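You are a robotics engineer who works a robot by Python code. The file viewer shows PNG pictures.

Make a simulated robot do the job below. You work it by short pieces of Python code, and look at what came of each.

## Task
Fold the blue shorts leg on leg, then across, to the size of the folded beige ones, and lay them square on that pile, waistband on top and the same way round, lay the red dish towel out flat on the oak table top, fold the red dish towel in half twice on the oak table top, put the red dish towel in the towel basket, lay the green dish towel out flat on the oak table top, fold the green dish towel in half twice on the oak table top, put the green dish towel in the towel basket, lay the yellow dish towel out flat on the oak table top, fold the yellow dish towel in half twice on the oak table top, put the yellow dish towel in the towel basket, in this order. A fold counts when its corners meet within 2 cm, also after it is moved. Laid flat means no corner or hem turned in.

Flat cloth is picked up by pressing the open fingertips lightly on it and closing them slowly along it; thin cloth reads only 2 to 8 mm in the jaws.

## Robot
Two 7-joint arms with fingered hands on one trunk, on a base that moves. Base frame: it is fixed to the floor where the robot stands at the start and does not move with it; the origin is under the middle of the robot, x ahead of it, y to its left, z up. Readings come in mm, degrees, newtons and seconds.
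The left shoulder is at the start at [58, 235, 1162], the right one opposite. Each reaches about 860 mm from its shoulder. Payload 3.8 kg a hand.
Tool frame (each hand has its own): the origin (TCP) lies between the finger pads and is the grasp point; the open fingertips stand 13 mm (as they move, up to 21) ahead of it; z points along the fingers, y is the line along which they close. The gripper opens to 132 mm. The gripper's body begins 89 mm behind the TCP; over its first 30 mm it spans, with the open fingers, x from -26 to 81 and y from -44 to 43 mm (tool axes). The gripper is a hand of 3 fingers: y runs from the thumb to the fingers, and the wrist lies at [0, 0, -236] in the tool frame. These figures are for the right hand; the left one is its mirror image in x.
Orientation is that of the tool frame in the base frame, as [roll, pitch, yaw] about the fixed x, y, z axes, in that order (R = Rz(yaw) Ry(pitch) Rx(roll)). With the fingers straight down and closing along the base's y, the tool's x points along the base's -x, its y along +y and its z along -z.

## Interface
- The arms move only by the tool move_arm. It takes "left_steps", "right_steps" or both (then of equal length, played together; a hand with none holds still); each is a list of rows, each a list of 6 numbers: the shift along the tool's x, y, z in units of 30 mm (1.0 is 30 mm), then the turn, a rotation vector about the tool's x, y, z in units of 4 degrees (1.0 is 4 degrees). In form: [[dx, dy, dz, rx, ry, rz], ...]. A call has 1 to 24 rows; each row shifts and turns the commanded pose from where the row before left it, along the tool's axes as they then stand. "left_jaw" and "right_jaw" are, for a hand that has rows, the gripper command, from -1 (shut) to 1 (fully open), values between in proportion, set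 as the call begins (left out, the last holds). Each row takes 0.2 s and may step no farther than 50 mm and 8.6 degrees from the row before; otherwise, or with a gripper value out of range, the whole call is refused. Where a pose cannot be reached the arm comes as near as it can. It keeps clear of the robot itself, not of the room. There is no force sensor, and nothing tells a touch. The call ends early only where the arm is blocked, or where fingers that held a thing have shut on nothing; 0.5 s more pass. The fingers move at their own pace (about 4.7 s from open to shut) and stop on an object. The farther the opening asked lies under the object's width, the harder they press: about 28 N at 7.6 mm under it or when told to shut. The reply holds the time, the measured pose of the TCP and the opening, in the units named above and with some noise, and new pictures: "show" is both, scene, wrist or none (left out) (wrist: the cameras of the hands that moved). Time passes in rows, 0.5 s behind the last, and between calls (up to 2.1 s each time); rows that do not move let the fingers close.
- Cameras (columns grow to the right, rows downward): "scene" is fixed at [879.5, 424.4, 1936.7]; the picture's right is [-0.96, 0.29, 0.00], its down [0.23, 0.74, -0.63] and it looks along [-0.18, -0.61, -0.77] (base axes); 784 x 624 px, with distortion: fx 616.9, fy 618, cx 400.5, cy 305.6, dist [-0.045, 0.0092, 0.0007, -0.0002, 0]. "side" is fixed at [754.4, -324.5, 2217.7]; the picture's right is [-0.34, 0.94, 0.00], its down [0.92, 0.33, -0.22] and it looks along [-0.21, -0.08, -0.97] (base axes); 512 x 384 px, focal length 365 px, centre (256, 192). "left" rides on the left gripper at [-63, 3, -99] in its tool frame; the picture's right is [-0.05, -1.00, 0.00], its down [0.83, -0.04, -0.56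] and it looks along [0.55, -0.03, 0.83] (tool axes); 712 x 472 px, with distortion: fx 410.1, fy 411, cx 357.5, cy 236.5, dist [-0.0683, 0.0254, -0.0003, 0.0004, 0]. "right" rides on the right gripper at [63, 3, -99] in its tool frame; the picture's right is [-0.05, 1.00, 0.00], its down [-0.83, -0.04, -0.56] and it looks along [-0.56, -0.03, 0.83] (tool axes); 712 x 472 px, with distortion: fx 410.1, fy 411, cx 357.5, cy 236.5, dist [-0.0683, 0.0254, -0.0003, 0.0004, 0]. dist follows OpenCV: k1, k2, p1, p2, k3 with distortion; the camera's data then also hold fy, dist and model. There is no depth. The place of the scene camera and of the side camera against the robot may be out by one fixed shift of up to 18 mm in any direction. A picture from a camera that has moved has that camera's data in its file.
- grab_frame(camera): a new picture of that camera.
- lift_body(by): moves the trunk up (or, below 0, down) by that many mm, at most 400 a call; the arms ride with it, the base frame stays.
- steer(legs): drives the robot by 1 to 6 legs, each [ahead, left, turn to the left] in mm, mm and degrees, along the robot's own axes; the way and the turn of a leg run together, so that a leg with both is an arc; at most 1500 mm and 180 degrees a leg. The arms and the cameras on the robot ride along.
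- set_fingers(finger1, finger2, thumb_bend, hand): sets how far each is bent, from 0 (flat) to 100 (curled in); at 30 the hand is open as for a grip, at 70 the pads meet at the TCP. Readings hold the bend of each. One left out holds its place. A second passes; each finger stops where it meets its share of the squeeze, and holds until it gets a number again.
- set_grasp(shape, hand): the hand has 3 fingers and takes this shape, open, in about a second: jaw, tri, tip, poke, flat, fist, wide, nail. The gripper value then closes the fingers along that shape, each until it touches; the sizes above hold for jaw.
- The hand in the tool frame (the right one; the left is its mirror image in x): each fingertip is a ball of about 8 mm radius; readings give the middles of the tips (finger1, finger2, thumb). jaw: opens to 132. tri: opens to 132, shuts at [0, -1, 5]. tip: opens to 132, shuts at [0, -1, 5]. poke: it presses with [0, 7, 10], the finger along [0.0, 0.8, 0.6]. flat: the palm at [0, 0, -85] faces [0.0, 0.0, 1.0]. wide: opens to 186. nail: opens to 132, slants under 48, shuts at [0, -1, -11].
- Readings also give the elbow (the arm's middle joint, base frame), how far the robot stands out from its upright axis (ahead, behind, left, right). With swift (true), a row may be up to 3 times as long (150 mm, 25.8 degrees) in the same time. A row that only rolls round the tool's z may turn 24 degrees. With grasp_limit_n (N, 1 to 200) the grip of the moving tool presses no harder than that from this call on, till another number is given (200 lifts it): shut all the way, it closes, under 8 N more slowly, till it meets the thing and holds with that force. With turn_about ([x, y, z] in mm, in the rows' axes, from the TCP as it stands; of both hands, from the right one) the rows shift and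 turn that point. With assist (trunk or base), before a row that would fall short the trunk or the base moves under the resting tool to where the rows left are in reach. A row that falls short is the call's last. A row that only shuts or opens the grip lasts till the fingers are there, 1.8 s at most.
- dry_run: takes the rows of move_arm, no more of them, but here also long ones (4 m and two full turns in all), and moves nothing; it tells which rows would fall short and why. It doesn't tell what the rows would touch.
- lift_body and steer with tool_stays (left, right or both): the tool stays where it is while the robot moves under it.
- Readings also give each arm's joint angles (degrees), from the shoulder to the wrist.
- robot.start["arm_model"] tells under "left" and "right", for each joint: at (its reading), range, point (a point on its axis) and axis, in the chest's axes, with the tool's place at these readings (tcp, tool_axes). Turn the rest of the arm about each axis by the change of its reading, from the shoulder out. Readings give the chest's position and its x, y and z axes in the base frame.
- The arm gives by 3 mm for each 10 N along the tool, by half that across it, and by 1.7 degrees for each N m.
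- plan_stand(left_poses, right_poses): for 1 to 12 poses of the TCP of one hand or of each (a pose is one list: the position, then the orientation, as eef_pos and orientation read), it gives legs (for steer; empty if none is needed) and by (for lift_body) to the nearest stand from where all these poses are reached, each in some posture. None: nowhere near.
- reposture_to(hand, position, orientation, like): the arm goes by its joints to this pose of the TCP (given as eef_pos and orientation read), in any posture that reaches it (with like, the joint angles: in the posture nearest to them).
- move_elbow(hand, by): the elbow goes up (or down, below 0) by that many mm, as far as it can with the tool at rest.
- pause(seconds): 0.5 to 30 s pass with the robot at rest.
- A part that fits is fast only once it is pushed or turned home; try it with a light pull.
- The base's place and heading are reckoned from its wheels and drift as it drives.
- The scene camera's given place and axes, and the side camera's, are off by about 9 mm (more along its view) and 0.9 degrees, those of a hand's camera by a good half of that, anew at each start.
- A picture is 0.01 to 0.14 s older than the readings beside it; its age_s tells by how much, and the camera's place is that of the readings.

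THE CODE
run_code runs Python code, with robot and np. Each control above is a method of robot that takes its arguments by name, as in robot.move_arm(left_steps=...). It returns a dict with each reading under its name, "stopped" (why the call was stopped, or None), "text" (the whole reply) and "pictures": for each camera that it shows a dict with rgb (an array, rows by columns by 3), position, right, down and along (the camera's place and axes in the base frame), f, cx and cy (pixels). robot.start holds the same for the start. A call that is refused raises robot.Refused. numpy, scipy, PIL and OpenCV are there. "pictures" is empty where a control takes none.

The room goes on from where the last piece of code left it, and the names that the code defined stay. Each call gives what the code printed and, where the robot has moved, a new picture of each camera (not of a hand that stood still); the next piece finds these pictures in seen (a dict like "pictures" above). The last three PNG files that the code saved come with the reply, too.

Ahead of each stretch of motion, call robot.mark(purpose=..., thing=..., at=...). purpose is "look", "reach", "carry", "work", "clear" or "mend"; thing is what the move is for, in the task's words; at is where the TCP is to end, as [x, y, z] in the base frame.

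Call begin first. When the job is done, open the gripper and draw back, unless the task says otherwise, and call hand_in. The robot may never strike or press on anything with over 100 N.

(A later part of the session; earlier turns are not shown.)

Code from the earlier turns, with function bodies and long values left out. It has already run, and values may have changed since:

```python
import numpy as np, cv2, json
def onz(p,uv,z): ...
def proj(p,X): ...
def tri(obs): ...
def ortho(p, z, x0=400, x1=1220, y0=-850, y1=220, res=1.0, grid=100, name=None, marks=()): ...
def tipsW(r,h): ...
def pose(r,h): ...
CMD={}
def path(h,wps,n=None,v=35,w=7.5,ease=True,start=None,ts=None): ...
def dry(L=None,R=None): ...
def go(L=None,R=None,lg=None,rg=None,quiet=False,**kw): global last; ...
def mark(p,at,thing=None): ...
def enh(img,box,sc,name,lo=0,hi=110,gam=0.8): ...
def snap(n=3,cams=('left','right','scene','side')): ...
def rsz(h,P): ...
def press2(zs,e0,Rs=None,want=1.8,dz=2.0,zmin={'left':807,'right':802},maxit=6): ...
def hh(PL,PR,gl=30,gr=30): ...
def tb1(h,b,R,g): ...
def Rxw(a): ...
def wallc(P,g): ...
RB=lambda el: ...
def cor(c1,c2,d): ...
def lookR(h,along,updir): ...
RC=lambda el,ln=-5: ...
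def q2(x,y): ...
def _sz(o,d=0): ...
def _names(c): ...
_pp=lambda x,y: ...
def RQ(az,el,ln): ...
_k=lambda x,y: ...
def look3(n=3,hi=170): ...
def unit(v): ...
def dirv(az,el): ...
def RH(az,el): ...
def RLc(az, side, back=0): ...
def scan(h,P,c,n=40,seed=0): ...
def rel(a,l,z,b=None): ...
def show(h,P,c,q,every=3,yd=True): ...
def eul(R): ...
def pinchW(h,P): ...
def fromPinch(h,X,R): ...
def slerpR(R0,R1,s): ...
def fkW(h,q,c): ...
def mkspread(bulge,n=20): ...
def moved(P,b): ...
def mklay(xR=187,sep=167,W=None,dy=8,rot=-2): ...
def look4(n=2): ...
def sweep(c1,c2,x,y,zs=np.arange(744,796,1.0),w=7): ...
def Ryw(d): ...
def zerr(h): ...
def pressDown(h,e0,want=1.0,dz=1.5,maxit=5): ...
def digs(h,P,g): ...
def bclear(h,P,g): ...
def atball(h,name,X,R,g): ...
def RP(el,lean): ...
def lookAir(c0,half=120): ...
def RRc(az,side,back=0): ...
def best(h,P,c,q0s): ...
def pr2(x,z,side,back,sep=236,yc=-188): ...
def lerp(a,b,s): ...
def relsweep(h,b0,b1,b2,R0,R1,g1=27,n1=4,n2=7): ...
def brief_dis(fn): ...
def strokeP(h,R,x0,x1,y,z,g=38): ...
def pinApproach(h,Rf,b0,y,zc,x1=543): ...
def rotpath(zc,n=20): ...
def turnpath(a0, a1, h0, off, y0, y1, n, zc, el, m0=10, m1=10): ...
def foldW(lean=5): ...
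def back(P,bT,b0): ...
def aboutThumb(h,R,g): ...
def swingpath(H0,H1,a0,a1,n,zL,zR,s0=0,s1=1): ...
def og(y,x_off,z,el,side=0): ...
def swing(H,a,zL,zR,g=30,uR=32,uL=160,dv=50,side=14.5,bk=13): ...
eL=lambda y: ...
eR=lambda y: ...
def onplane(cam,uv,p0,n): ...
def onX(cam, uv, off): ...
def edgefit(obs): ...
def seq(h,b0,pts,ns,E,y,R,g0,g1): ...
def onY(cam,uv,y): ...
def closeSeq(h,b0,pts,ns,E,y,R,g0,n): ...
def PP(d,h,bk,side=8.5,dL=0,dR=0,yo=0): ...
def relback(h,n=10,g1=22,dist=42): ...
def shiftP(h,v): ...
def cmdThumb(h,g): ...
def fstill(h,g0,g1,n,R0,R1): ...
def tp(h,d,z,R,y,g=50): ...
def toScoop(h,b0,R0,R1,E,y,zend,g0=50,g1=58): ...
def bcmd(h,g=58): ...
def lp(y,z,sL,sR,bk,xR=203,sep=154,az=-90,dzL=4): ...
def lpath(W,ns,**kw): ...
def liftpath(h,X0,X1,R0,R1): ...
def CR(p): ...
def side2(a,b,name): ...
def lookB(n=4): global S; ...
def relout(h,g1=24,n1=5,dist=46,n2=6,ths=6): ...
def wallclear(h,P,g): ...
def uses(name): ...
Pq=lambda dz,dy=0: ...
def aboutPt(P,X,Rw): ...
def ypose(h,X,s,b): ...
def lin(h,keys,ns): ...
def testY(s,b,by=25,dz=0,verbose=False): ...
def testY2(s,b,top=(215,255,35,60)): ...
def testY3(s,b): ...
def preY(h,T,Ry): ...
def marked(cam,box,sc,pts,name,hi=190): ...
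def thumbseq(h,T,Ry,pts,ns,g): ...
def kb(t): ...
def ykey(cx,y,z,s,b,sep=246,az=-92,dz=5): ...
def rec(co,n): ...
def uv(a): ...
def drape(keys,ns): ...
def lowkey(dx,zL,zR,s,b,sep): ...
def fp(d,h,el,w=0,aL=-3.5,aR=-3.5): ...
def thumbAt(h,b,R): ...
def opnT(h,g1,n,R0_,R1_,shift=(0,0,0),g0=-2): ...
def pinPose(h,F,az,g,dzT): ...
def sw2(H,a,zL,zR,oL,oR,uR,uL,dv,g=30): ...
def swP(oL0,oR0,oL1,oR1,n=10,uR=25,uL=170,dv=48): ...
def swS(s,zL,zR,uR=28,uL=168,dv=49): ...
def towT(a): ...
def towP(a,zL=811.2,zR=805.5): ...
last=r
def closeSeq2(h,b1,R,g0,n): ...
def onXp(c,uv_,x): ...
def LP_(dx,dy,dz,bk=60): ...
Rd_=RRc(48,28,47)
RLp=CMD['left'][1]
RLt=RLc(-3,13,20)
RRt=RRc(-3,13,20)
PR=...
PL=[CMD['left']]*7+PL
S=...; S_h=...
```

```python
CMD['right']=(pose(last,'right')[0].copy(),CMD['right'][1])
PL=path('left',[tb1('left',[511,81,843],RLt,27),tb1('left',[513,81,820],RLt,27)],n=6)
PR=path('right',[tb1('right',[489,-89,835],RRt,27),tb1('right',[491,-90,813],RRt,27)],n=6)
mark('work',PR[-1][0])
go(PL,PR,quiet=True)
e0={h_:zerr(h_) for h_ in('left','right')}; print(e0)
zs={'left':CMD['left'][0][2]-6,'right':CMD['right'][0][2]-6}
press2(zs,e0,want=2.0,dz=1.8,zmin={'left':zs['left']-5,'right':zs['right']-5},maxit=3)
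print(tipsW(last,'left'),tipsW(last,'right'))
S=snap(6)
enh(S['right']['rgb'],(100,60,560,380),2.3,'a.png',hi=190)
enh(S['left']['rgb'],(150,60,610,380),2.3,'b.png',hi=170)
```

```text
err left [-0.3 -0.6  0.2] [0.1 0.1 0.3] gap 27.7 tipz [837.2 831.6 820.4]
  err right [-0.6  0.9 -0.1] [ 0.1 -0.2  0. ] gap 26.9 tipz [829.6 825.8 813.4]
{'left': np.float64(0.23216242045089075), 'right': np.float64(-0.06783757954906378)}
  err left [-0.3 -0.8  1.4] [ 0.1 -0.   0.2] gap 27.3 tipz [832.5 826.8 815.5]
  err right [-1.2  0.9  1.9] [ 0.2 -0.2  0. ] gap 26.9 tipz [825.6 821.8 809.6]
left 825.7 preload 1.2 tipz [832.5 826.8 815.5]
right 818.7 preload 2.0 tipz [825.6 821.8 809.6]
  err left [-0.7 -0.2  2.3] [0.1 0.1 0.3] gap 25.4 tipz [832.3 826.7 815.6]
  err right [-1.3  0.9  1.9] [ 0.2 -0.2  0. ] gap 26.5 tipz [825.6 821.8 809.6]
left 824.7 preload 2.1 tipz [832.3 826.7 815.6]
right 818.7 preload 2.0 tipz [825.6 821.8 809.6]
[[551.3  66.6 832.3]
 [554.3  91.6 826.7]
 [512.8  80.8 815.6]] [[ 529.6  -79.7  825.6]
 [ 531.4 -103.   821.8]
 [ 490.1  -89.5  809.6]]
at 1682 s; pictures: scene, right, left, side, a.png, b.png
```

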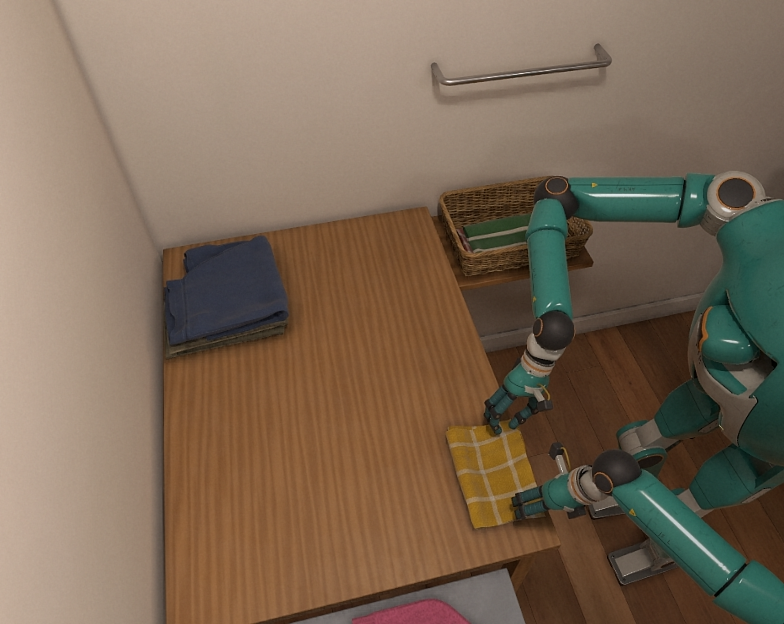

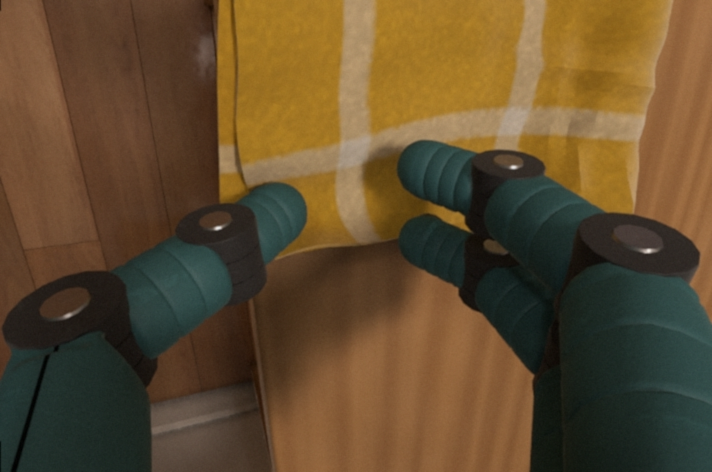

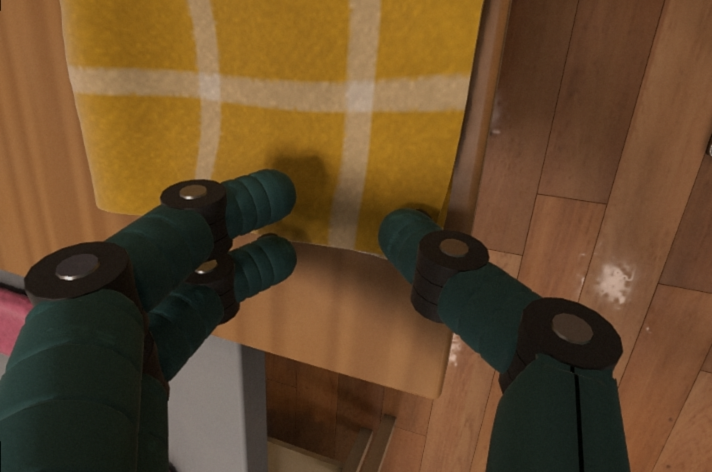

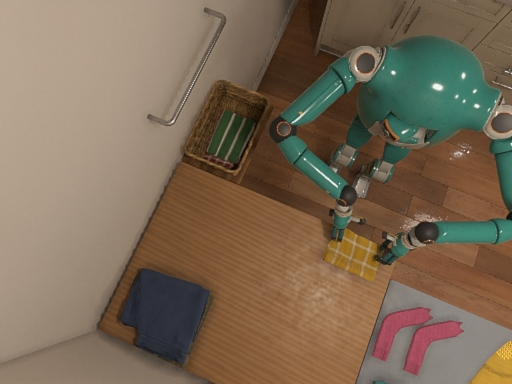

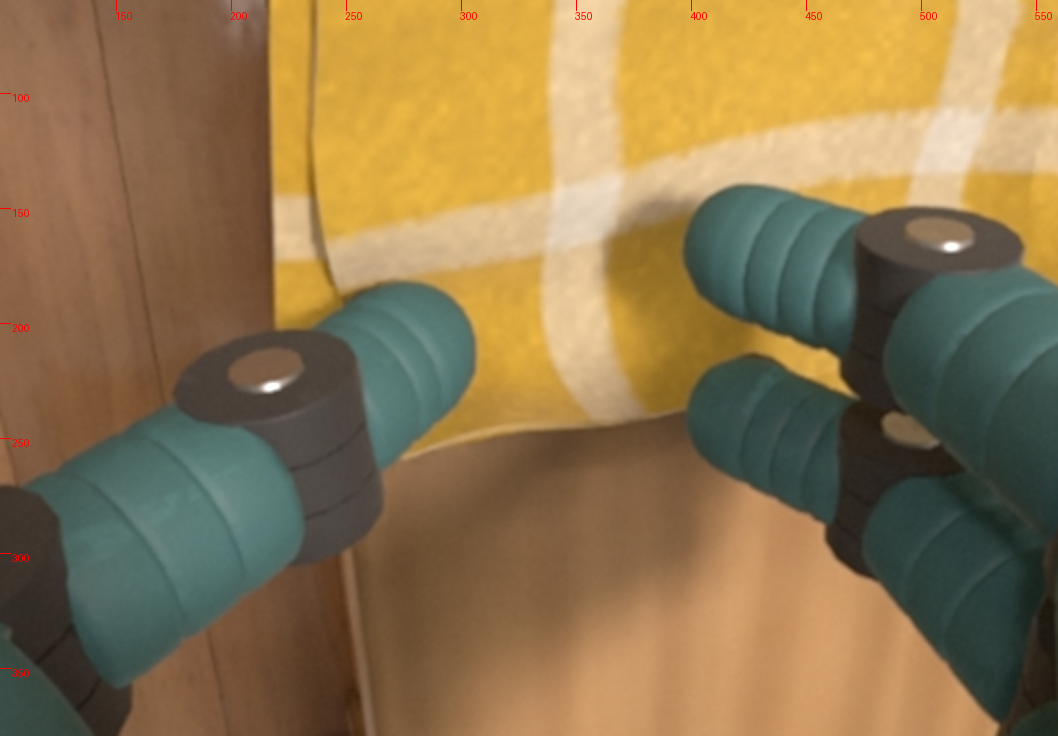

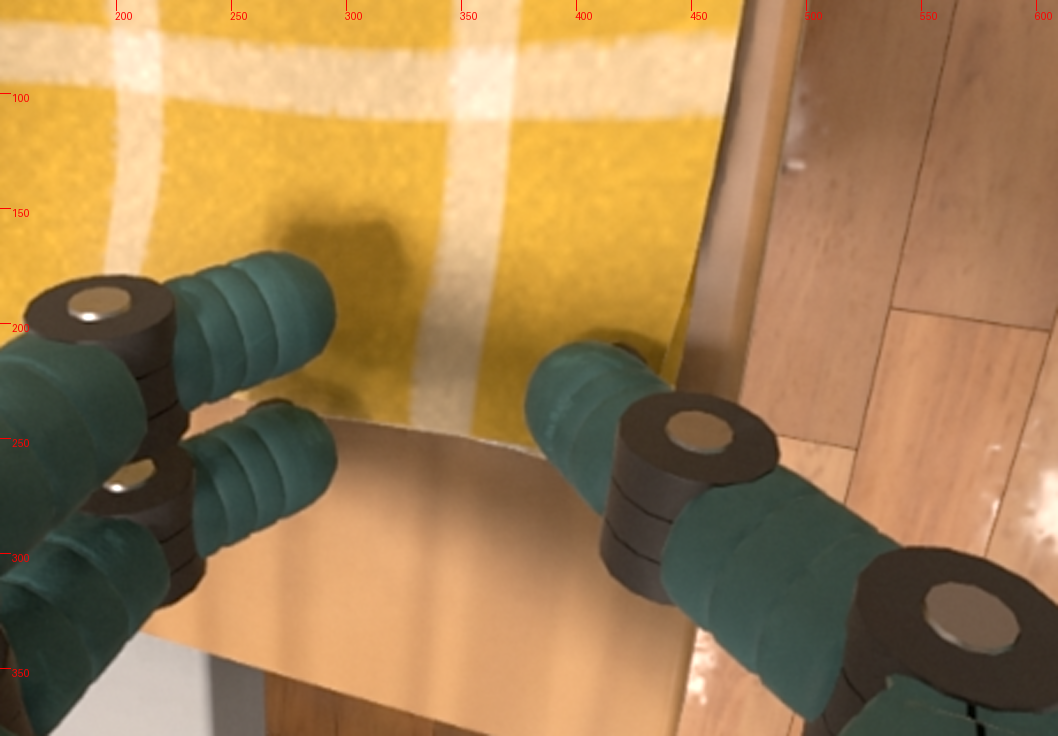

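```python
PL=path('left',[tb1('left',[512,81,828],RLt,27),tb1('left',[480,82,858],RLt,27)],n=5)
PR=path('right',[tb1('right',[490,-90,822],RRt,27),tb1('right',[456,-88,850],RRt,27)],n=5)
mark('clear',PR[-1][0])
go(PL+[PL[-1]]*3,PR+[PR[-1]]*3,quiet=True)
S=snap(10); S_h2=S
ortho(S['right'],803,x0=455,x1=535,y0=-130,y1=-50,res=0.08,grid=10,name='a.png')
ortho(S['left'],810,x0=475,x1=555,y0=40,y1=120,res=0.08,grid=10,name='b.png')
ortho(S['scene'],808,x0=440,x1=680,y0=-150,y1=120,res=0.25,grid=20,name='c.png')
```

```text
err left [-0.4  0.4  1. ] [ 0.2 -0.   0.3] gap 26.5 tipz [876.1 870.4 858.7]
  err right [-1.5  0.1  0.3] [ 0.1 -0.2  0. ] gap 26.9 tipz [867.  863.2 850.6]
at 1683 s; pictures: scene, right, left, side, a.png, b.png, c.png
```

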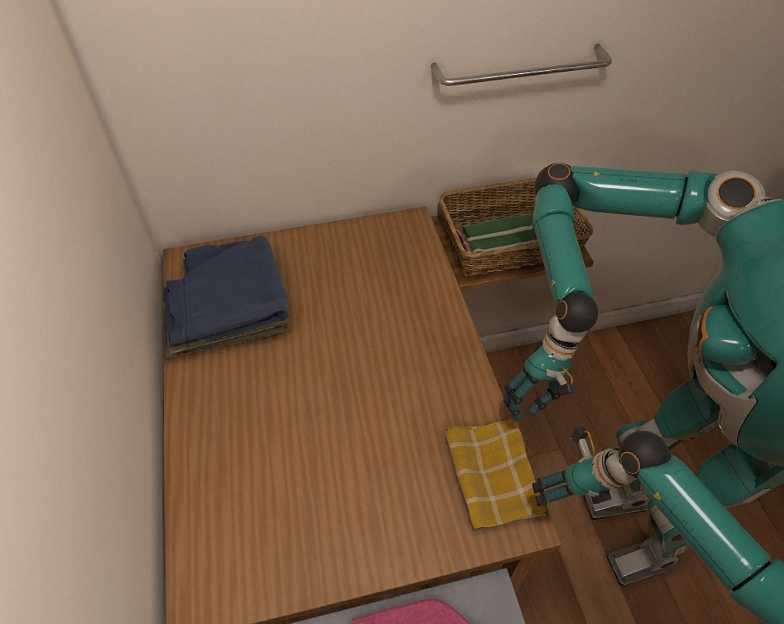

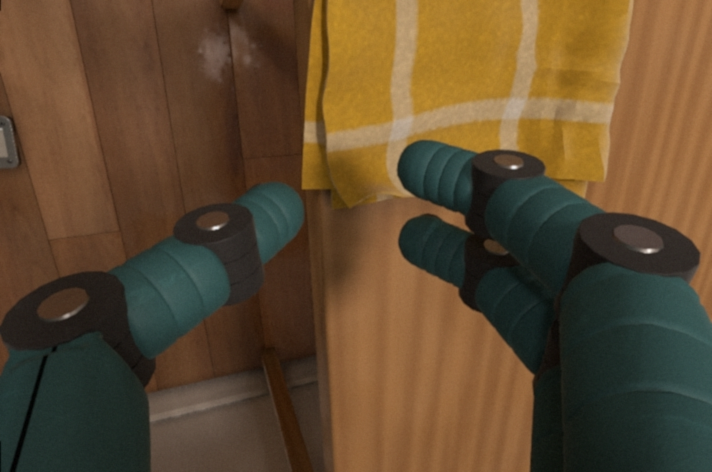

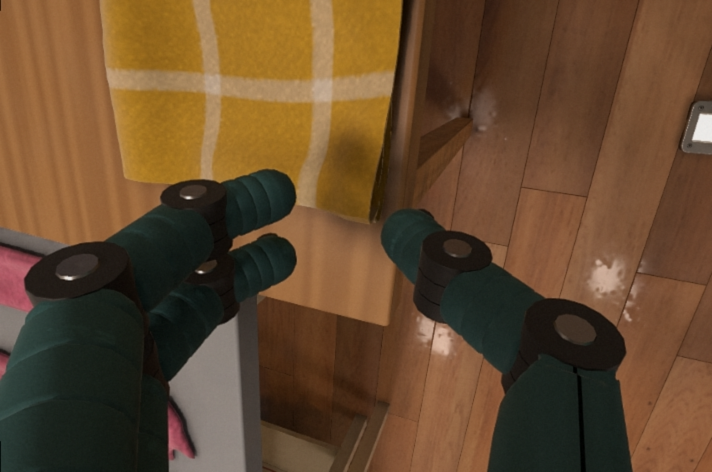

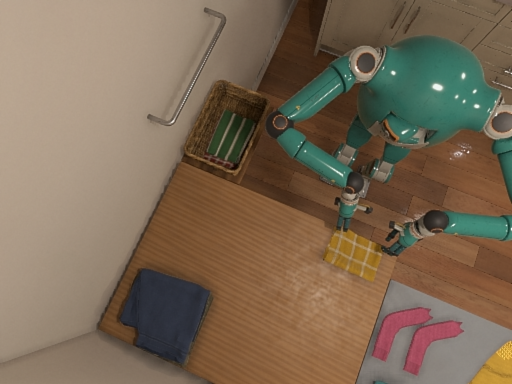

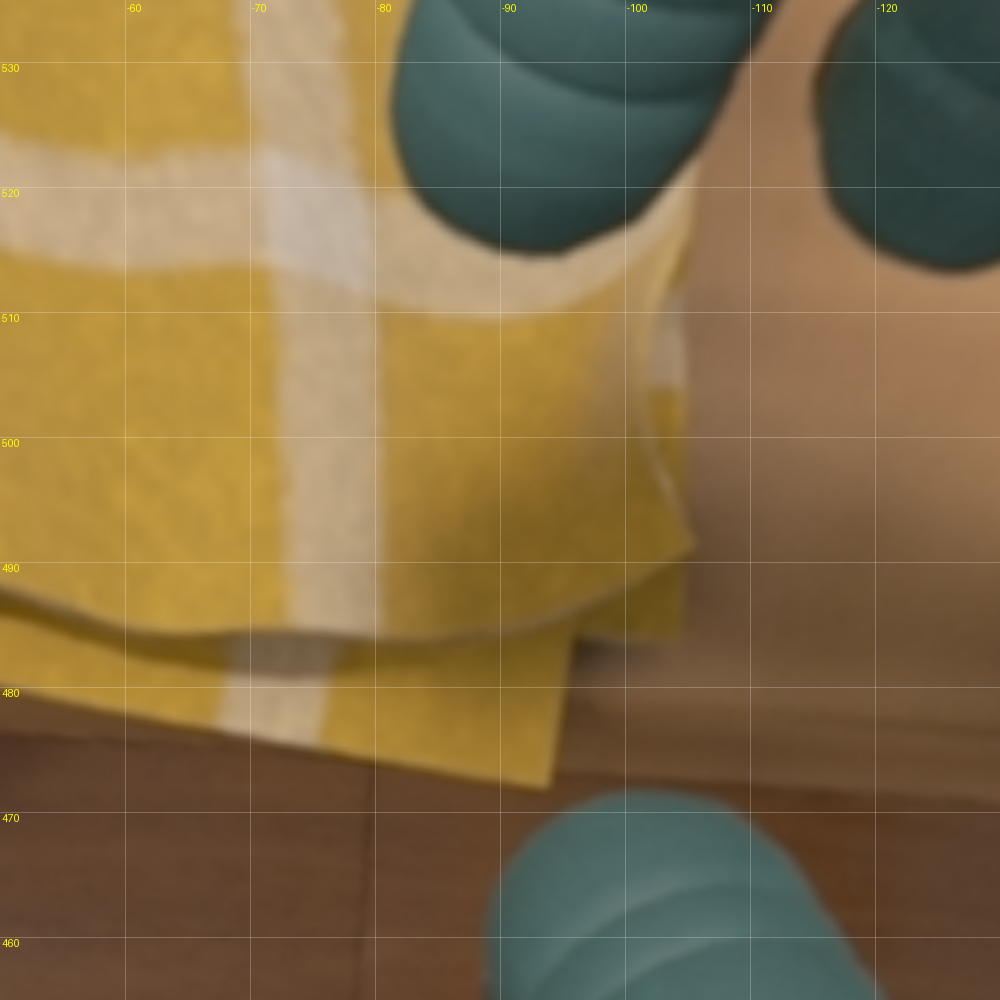

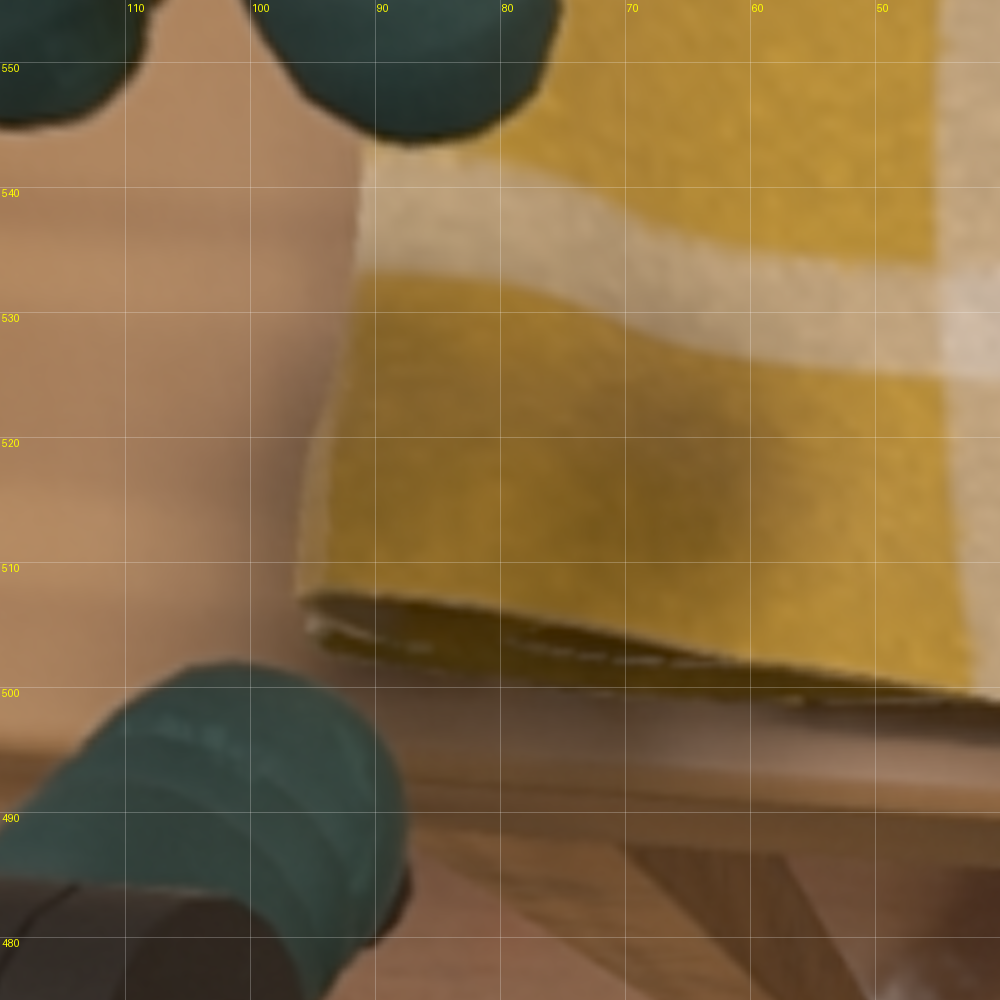

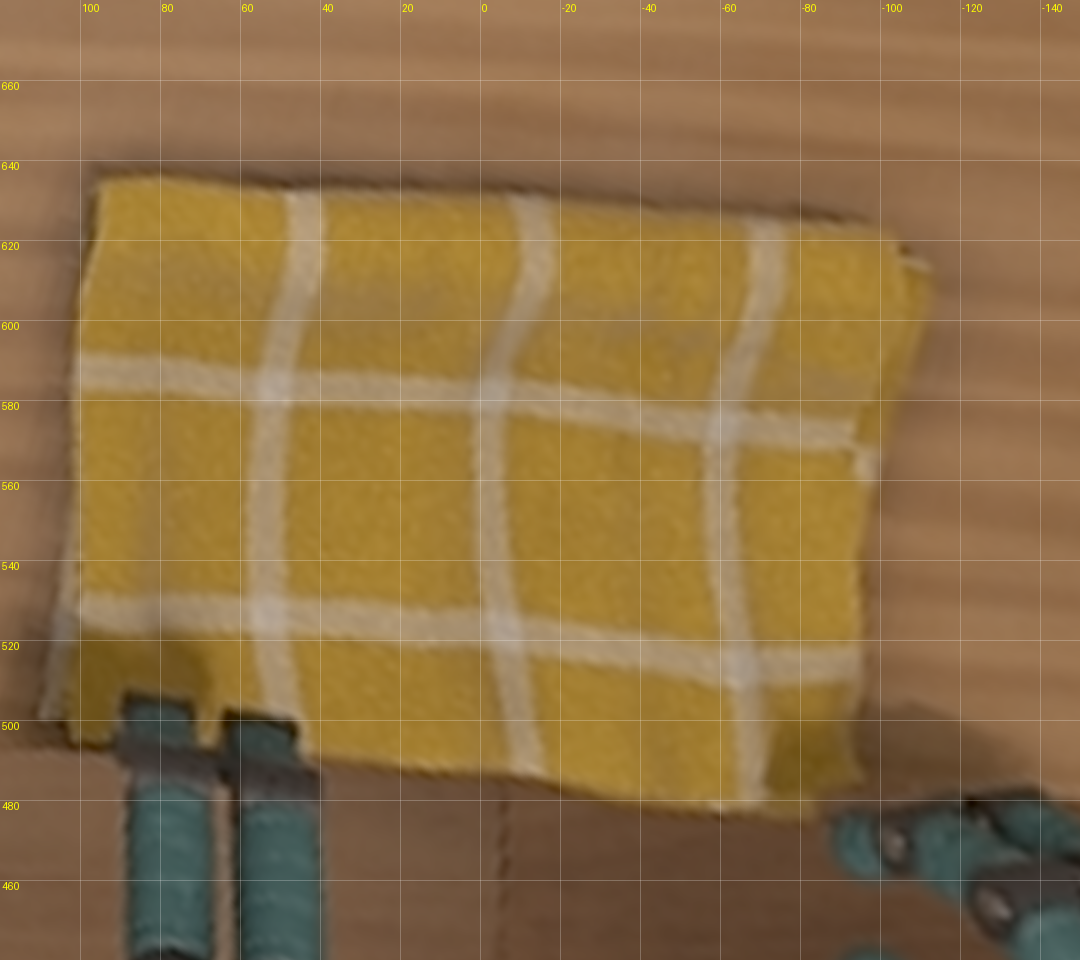

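```python
S=snap(20); S_h2=S
enh(S['right']['rgb'],(290,150,390,230),10,'a.png',hi=150)
print(proj(S['scene'],[484,-100,803]),proj(S['side'],[484,-100,803]))
enh(S['scene']['rgb'],(495,408,531,440),28,'b.png',hi=180)
enh(S['side']['rgb'],(330,220,360,246),33,'c.png',hi=180)
```

```text
[509.2 416.9] [333.3 225.1]
at 1683 s; pictures: a.png, b.png, c.png
```

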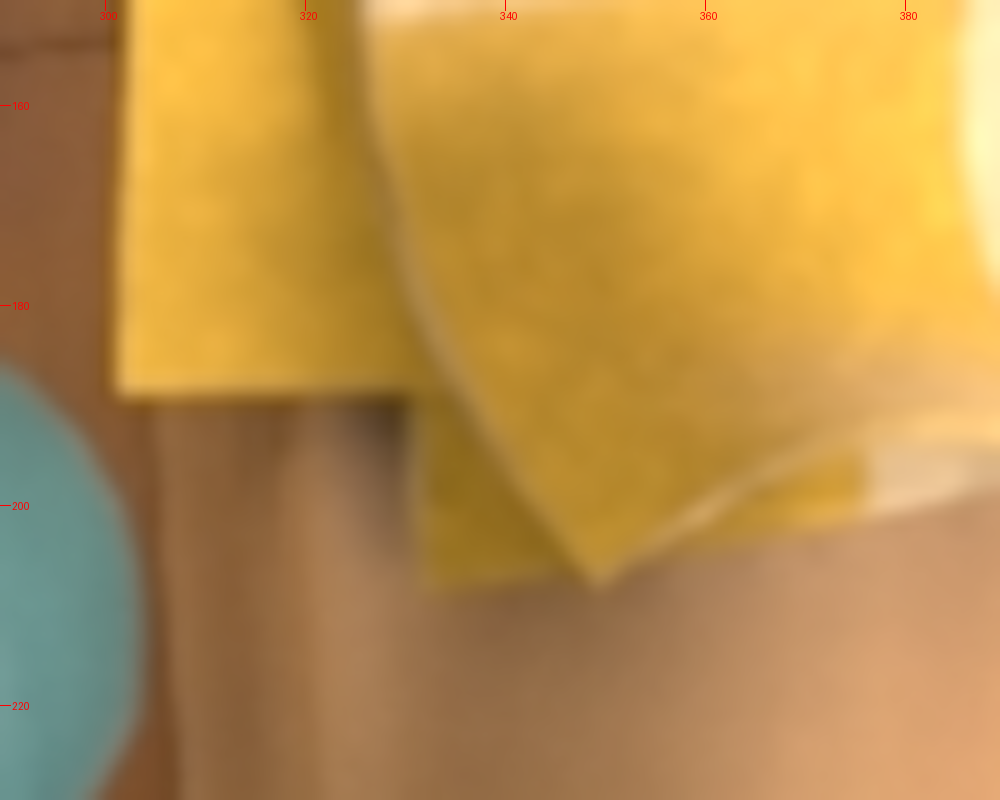

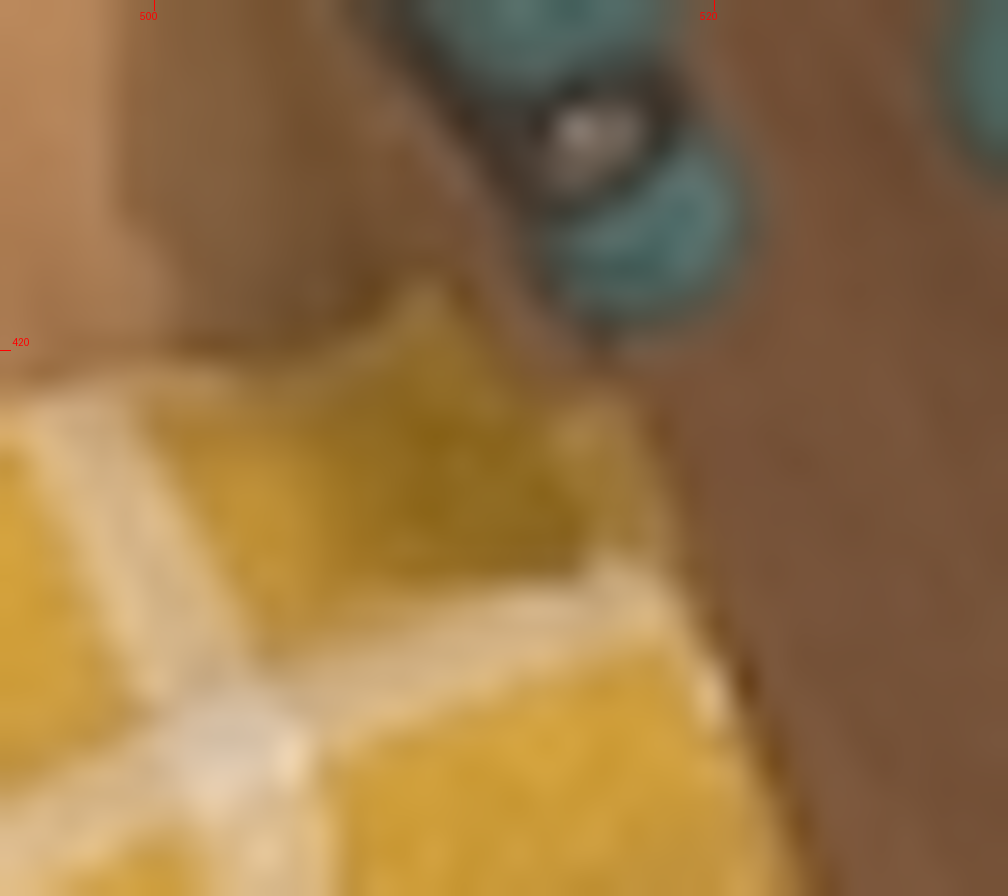

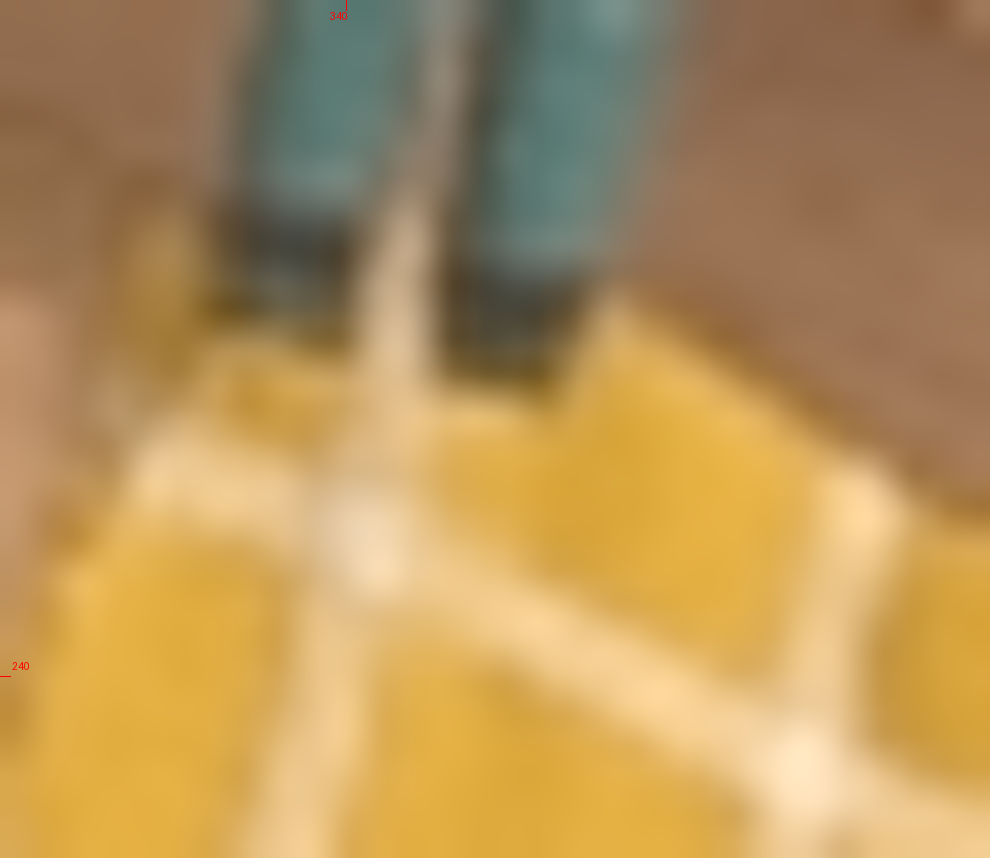

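```python
uvR={'BL':(301,189),'low':(331.5,208.5),'TL':(349.5,208)}; uvS={'BL':(517,421),'TL':(509.8,416.8)}
for zb_ in (799,801,803):
    BL_=onz(S['right'],uvR['BL'],zb_); o_=np.array(uvS['BL'])-proj(S['scene'],BL_)
    TL_,e_=tri([(S['right'],uvR['TL']),(S['scene'],np.array(uvS['TL'])-o_)])
    lo_=onz(S['right'],uvR['low'],796.5)
    print(zb_,o_,BL_,TL_,np.round(e_,1),lo_,'BL-lo',np.linalg.norm(BL_-lo_).round(1),'BL-TL',np.linalg.norm(BL_-TL_).round(1),'TL-lo',np.linalg.norm(TL_-lo_).round(1))
# heights from the two hover views
for nm_,a_,b_ in [('BL stripe',(477.5,-67.5),(477.5,-67.5))]: pass
for zz_ in (796,800,804):
    ortho(S_h['right'],zz_,x0=465,x1=525,y0=-115,y1=-55,res=0.12,grid=10,name='t1.png'); ortho(S['right'],zz_,x0=465,x1=525,y0=-115,y1=-55,res=0.12,grid=10,name='t2.png')
    from PIL import Image as Im_
    i1,i2=Im_.open('t1.png'),Im_.open('t2.png'); im_=Im_.new('RGB',(i1.width*2,i1.height)); im_.paste(i1,(0,0)); im_.paste(i2,(i1.width,0)); im_.save('z%d.png'%zz_)
```

```text
799 [2.  2.4] [472.5 -94.8 799. ] [ 488.3 -101.7  813.6] [0.5 0.5] [ 485.2 -106.4  796.5] BL-lo 17.3 BL-TL 22.5 TL-lo 18.0
801 [1.6 2.7] [472.2 -94.3 801. ] [ 487.8 -101.2  815.2] [0.4 0.4] [ 485.2 -106.4  796.5] BL-lo 18.3 BL-TL 22.2 TL-lo 19.6
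803 [1.1 3. ] [471.9 -93.8 803. ] [ 487.3 -100.7  816.9] [0.3 0.3] [ 485.2 -106.4  796.5] BL-lo 19.4 BL-TL 21.9 TL-lo 21.3
at 1683 s; pictures: t1.png, t2.png, z804.png
```

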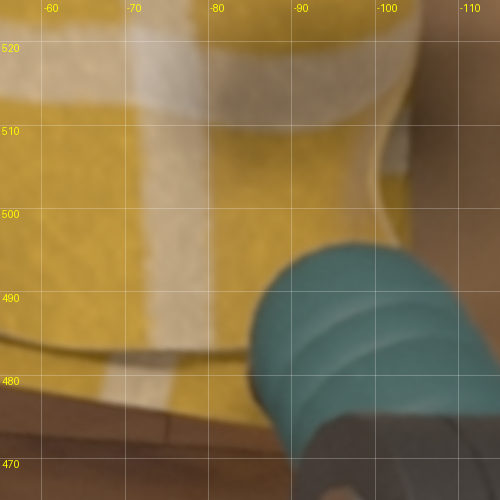

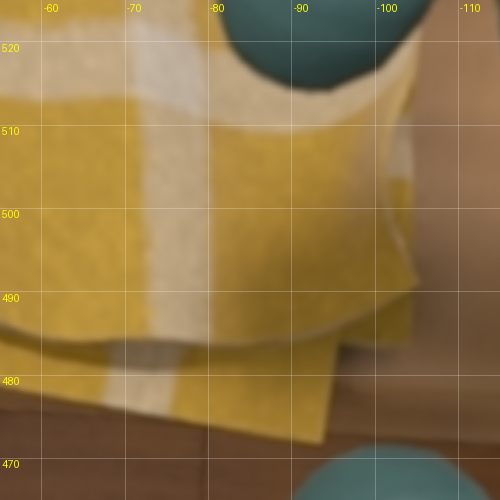

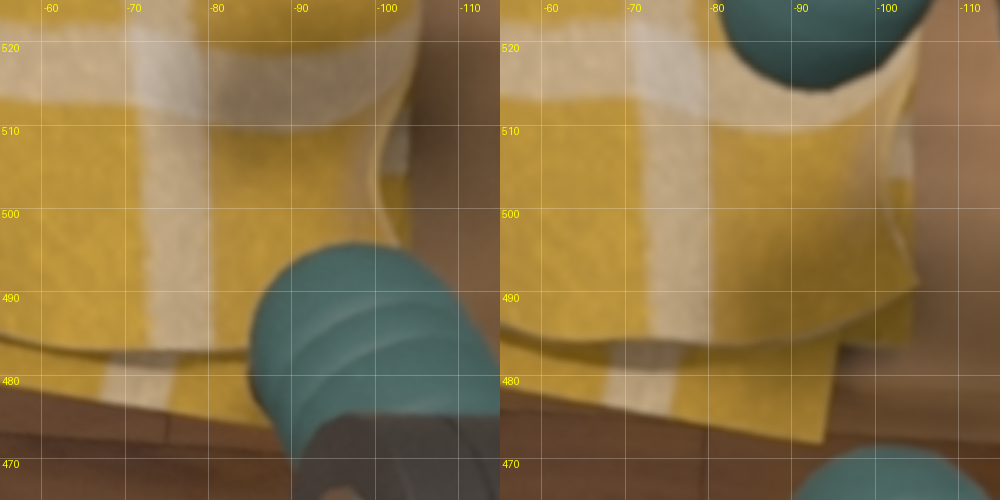

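```python
for h_ in('left','right'): CMD[h_]=(pose(last,h_)[0].copy(),CMD[h_][1])
B_=[[470,-89,846],[490,-91,838],[503,-94,826],[505,-98,816],[504,-102,810],[504,-102.5,806.5],[504,-102.5,806.5],[501,-101,813],[495,-98,816],[490,-101,813],[486.5,-104,809.5],[486,-104,806],[486,-104,806]]
PR=[tb1('right',b_,RRt,27) for b_ in B_]
mark('work',PR[-1][0])
go(None,PR,quiet=True)
print(tipsW(last,'right'))
S=snap(5,('right',))
enh(S['right']['rgb'],(200,100,460,300),4,'a.png',hi=190)
```

```text
err right [-0.1  0.8  0.7] [ 0.2 -0.1 -0. ] gap 26.5 tipz [823.4 819.6 809. ]
[[ 525.8  -93.9  823.4]
 [ 527.6 -117.2  819.6]
 [ 486.8 -103.1  809. ]]
at 1686 s; pictures: scene, right, side, a.png
```

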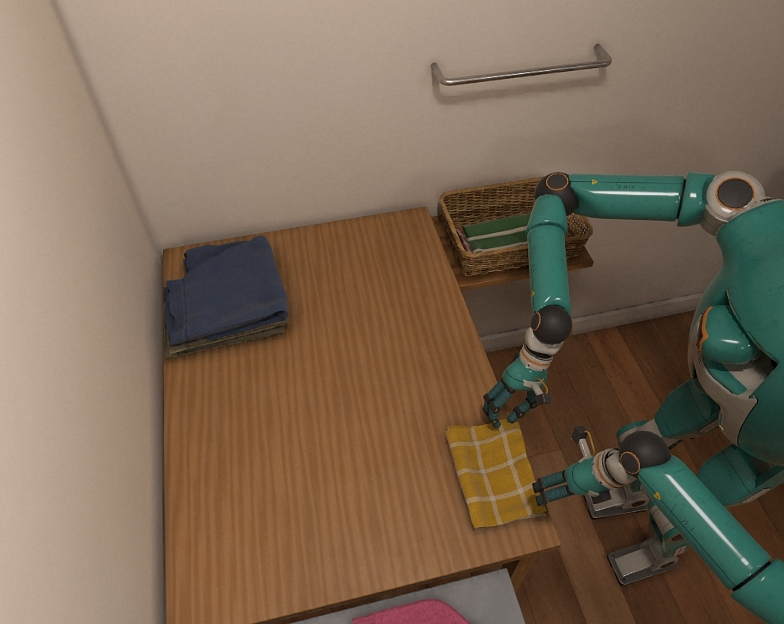

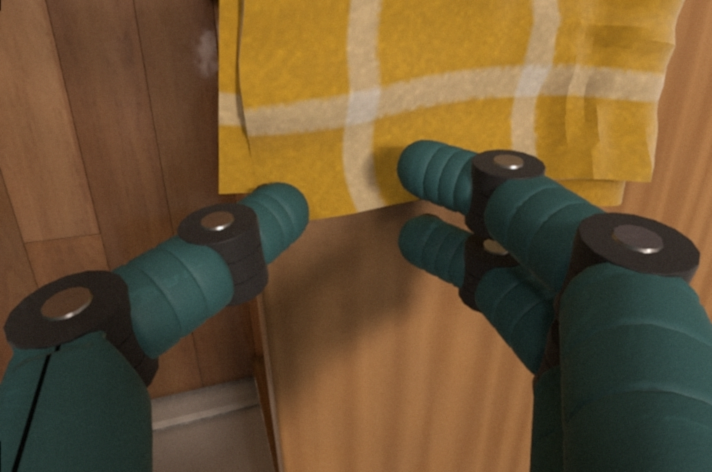

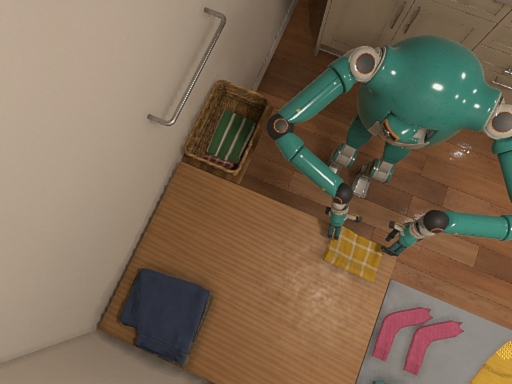

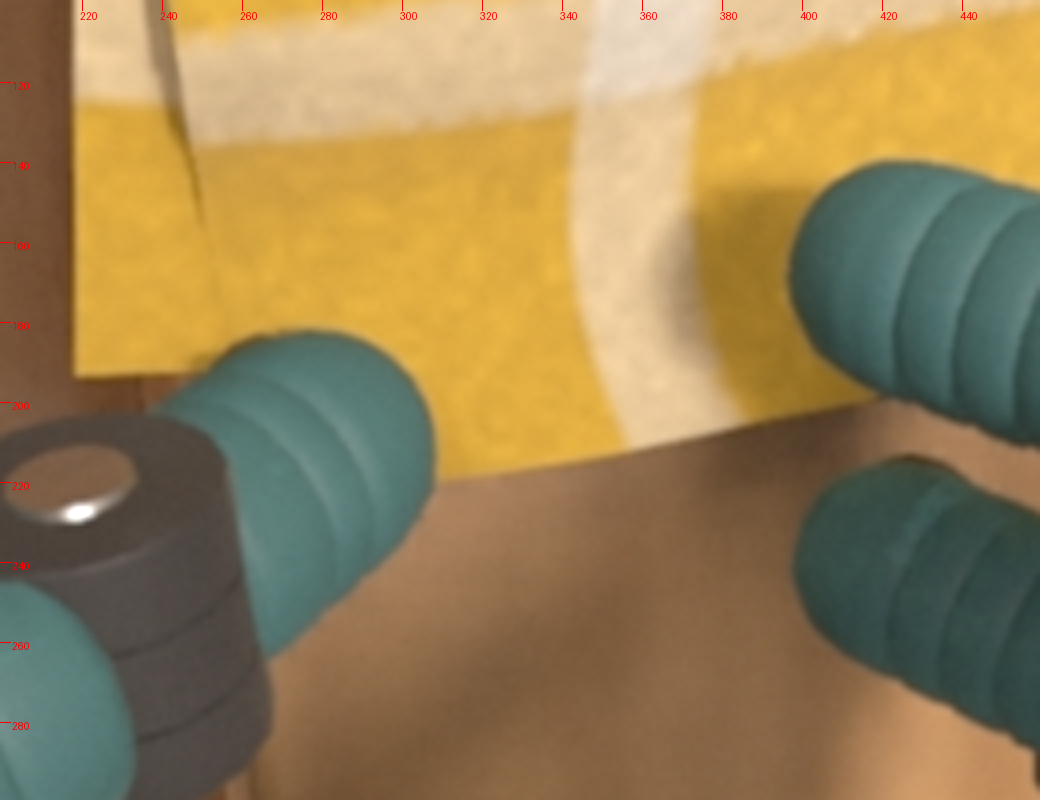

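```python
import linecache, inspect, traceback
try:
    PR=path('right',[tb1('right',[486,-103,820],RRt,27),tb1('right',[458,-90,850],RRt,27)],n=5)
    mark('clear',PR[-1][0])
    go(None,PR+[PR[-1]]*5,quiet=True)
    S=snap(14); S_h3=S
    ortho(S['right'],803,x0=455,x1=535,y0=-130,y1=-50,res=0.08,grid=10,name='a.png')
    enh(S['scene']['rgb'],(495,408,531,440),24,'b.png',hi=180)
    ortho(S['scene'],808,x0=440,x1=680,y0=-150,y1=120,res=0.25,grid=20,name='c.png')
except Exception: traceback.print_exc()
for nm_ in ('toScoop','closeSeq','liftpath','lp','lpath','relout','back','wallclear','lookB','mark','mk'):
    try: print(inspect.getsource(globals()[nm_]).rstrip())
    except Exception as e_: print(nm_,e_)
print('bT',globals().get('bT'),'kw',globals().get('kw'))
ks=sorted([int(k[4:]) for k in linecache.cache if k.startswith('code') and k[4:].isdigit()])
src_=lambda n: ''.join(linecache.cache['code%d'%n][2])
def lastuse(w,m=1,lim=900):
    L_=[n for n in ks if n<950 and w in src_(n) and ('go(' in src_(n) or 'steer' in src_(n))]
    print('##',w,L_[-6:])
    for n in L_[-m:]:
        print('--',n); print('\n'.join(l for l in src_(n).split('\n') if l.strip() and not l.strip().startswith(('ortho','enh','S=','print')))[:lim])
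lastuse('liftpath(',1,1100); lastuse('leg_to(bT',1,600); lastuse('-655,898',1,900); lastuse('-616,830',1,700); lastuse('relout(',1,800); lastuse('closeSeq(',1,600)
```

```text
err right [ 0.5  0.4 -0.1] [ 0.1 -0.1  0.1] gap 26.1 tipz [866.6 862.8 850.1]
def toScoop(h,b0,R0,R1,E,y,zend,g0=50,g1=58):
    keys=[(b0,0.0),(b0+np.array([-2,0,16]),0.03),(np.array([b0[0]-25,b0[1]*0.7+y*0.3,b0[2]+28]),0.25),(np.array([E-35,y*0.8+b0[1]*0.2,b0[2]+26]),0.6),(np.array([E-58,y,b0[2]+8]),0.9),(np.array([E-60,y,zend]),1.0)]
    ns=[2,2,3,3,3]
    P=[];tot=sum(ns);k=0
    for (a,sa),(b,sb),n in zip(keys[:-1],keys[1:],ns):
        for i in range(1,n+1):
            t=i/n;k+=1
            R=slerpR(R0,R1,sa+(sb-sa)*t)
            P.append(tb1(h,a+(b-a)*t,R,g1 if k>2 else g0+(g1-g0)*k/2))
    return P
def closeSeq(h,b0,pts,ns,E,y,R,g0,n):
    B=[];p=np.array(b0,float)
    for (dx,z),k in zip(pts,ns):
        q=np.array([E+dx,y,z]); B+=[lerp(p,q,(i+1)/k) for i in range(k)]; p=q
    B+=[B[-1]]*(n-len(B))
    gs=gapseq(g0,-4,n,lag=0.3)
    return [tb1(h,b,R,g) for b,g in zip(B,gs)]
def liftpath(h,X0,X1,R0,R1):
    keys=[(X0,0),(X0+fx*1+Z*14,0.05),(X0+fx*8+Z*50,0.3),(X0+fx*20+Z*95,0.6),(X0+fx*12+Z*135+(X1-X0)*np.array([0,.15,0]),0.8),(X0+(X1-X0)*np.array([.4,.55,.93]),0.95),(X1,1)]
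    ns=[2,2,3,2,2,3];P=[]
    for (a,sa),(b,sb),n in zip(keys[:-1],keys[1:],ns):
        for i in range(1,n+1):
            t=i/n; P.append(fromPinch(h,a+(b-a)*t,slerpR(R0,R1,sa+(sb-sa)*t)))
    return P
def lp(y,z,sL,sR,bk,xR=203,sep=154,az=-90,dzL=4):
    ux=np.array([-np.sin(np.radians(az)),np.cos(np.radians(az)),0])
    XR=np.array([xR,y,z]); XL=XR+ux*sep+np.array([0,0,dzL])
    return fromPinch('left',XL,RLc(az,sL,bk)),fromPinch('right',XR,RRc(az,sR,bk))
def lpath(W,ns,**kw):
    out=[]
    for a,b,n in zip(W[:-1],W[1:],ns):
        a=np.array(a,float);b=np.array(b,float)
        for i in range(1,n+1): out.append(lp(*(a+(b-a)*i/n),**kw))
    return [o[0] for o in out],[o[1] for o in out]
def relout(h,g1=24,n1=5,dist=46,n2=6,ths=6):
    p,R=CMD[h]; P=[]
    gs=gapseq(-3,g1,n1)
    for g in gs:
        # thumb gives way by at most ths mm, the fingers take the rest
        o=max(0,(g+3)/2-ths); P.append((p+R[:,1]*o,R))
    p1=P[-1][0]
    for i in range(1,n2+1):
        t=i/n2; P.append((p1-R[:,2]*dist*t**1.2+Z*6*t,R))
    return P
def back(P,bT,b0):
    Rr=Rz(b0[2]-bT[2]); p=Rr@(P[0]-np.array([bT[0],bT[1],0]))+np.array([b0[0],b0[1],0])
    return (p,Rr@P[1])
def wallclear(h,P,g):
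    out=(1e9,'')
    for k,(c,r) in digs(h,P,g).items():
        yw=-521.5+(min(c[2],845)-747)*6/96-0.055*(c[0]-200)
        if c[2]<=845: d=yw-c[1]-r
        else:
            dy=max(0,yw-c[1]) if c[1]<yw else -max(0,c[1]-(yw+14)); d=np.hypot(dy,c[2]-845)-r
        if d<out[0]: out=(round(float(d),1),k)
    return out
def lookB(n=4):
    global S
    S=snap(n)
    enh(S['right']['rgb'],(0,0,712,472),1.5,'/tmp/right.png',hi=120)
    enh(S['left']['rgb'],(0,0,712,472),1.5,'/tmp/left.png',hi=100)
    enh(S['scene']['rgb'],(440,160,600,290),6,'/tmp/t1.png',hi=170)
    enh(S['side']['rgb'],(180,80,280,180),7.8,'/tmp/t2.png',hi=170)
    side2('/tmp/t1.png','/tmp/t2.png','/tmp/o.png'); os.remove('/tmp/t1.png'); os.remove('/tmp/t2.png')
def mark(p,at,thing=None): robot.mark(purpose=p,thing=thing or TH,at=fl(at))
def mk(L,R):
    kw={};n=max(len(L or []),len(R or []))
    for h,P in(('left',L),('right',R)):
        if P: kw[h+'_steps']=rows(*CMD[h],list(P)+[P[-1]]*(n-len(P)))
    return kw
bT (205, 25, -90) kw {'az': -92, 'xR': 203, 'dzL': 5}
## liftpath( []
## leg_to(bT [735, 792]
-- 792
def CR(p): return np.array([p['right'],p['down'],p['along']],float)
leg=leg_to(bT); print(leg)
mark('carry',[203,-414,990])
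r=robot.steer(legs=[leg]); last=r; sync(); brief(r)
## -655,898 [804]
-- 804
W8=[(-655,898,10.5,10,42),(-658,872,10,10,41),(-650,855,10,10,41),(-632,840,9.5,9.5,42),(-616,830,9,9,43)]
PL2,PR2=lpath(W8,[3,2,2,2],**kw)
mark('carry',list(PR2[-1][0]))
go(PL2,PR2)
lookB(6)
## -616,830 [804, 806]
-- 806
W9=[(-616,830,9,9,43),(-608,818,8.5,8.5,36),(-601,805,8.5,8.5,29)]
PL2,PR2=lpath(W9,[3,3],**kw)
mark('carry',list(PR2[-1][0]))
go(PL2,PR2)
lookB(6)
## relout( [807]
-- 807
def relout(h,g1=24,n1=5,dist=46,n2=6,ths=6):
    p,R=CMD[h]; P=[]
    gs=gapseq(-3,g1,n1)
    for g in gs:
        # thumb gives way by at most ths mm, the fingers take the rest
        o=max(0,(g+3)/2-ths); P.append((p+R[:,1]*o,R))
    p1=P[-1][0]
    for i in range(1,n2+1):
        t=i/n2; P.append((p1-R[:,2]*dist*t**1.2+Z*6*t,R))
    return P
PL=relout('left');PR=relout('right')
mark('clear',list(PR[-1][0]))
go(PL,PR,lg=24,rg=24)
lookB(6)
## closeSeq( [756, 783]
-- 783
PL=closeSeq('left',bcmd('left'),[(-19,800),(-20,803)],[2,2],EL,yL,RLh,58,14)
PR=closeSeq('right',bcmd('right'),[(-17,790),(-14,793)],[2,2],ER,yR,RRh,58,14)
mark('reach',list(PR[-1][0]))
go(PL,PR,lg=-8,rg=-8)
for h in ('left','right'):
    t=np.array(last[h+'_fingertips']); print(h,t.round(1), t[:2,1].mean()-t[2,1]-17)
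at 1689 s; pictures: scene, right, side, a.png, b.png, c.png
```

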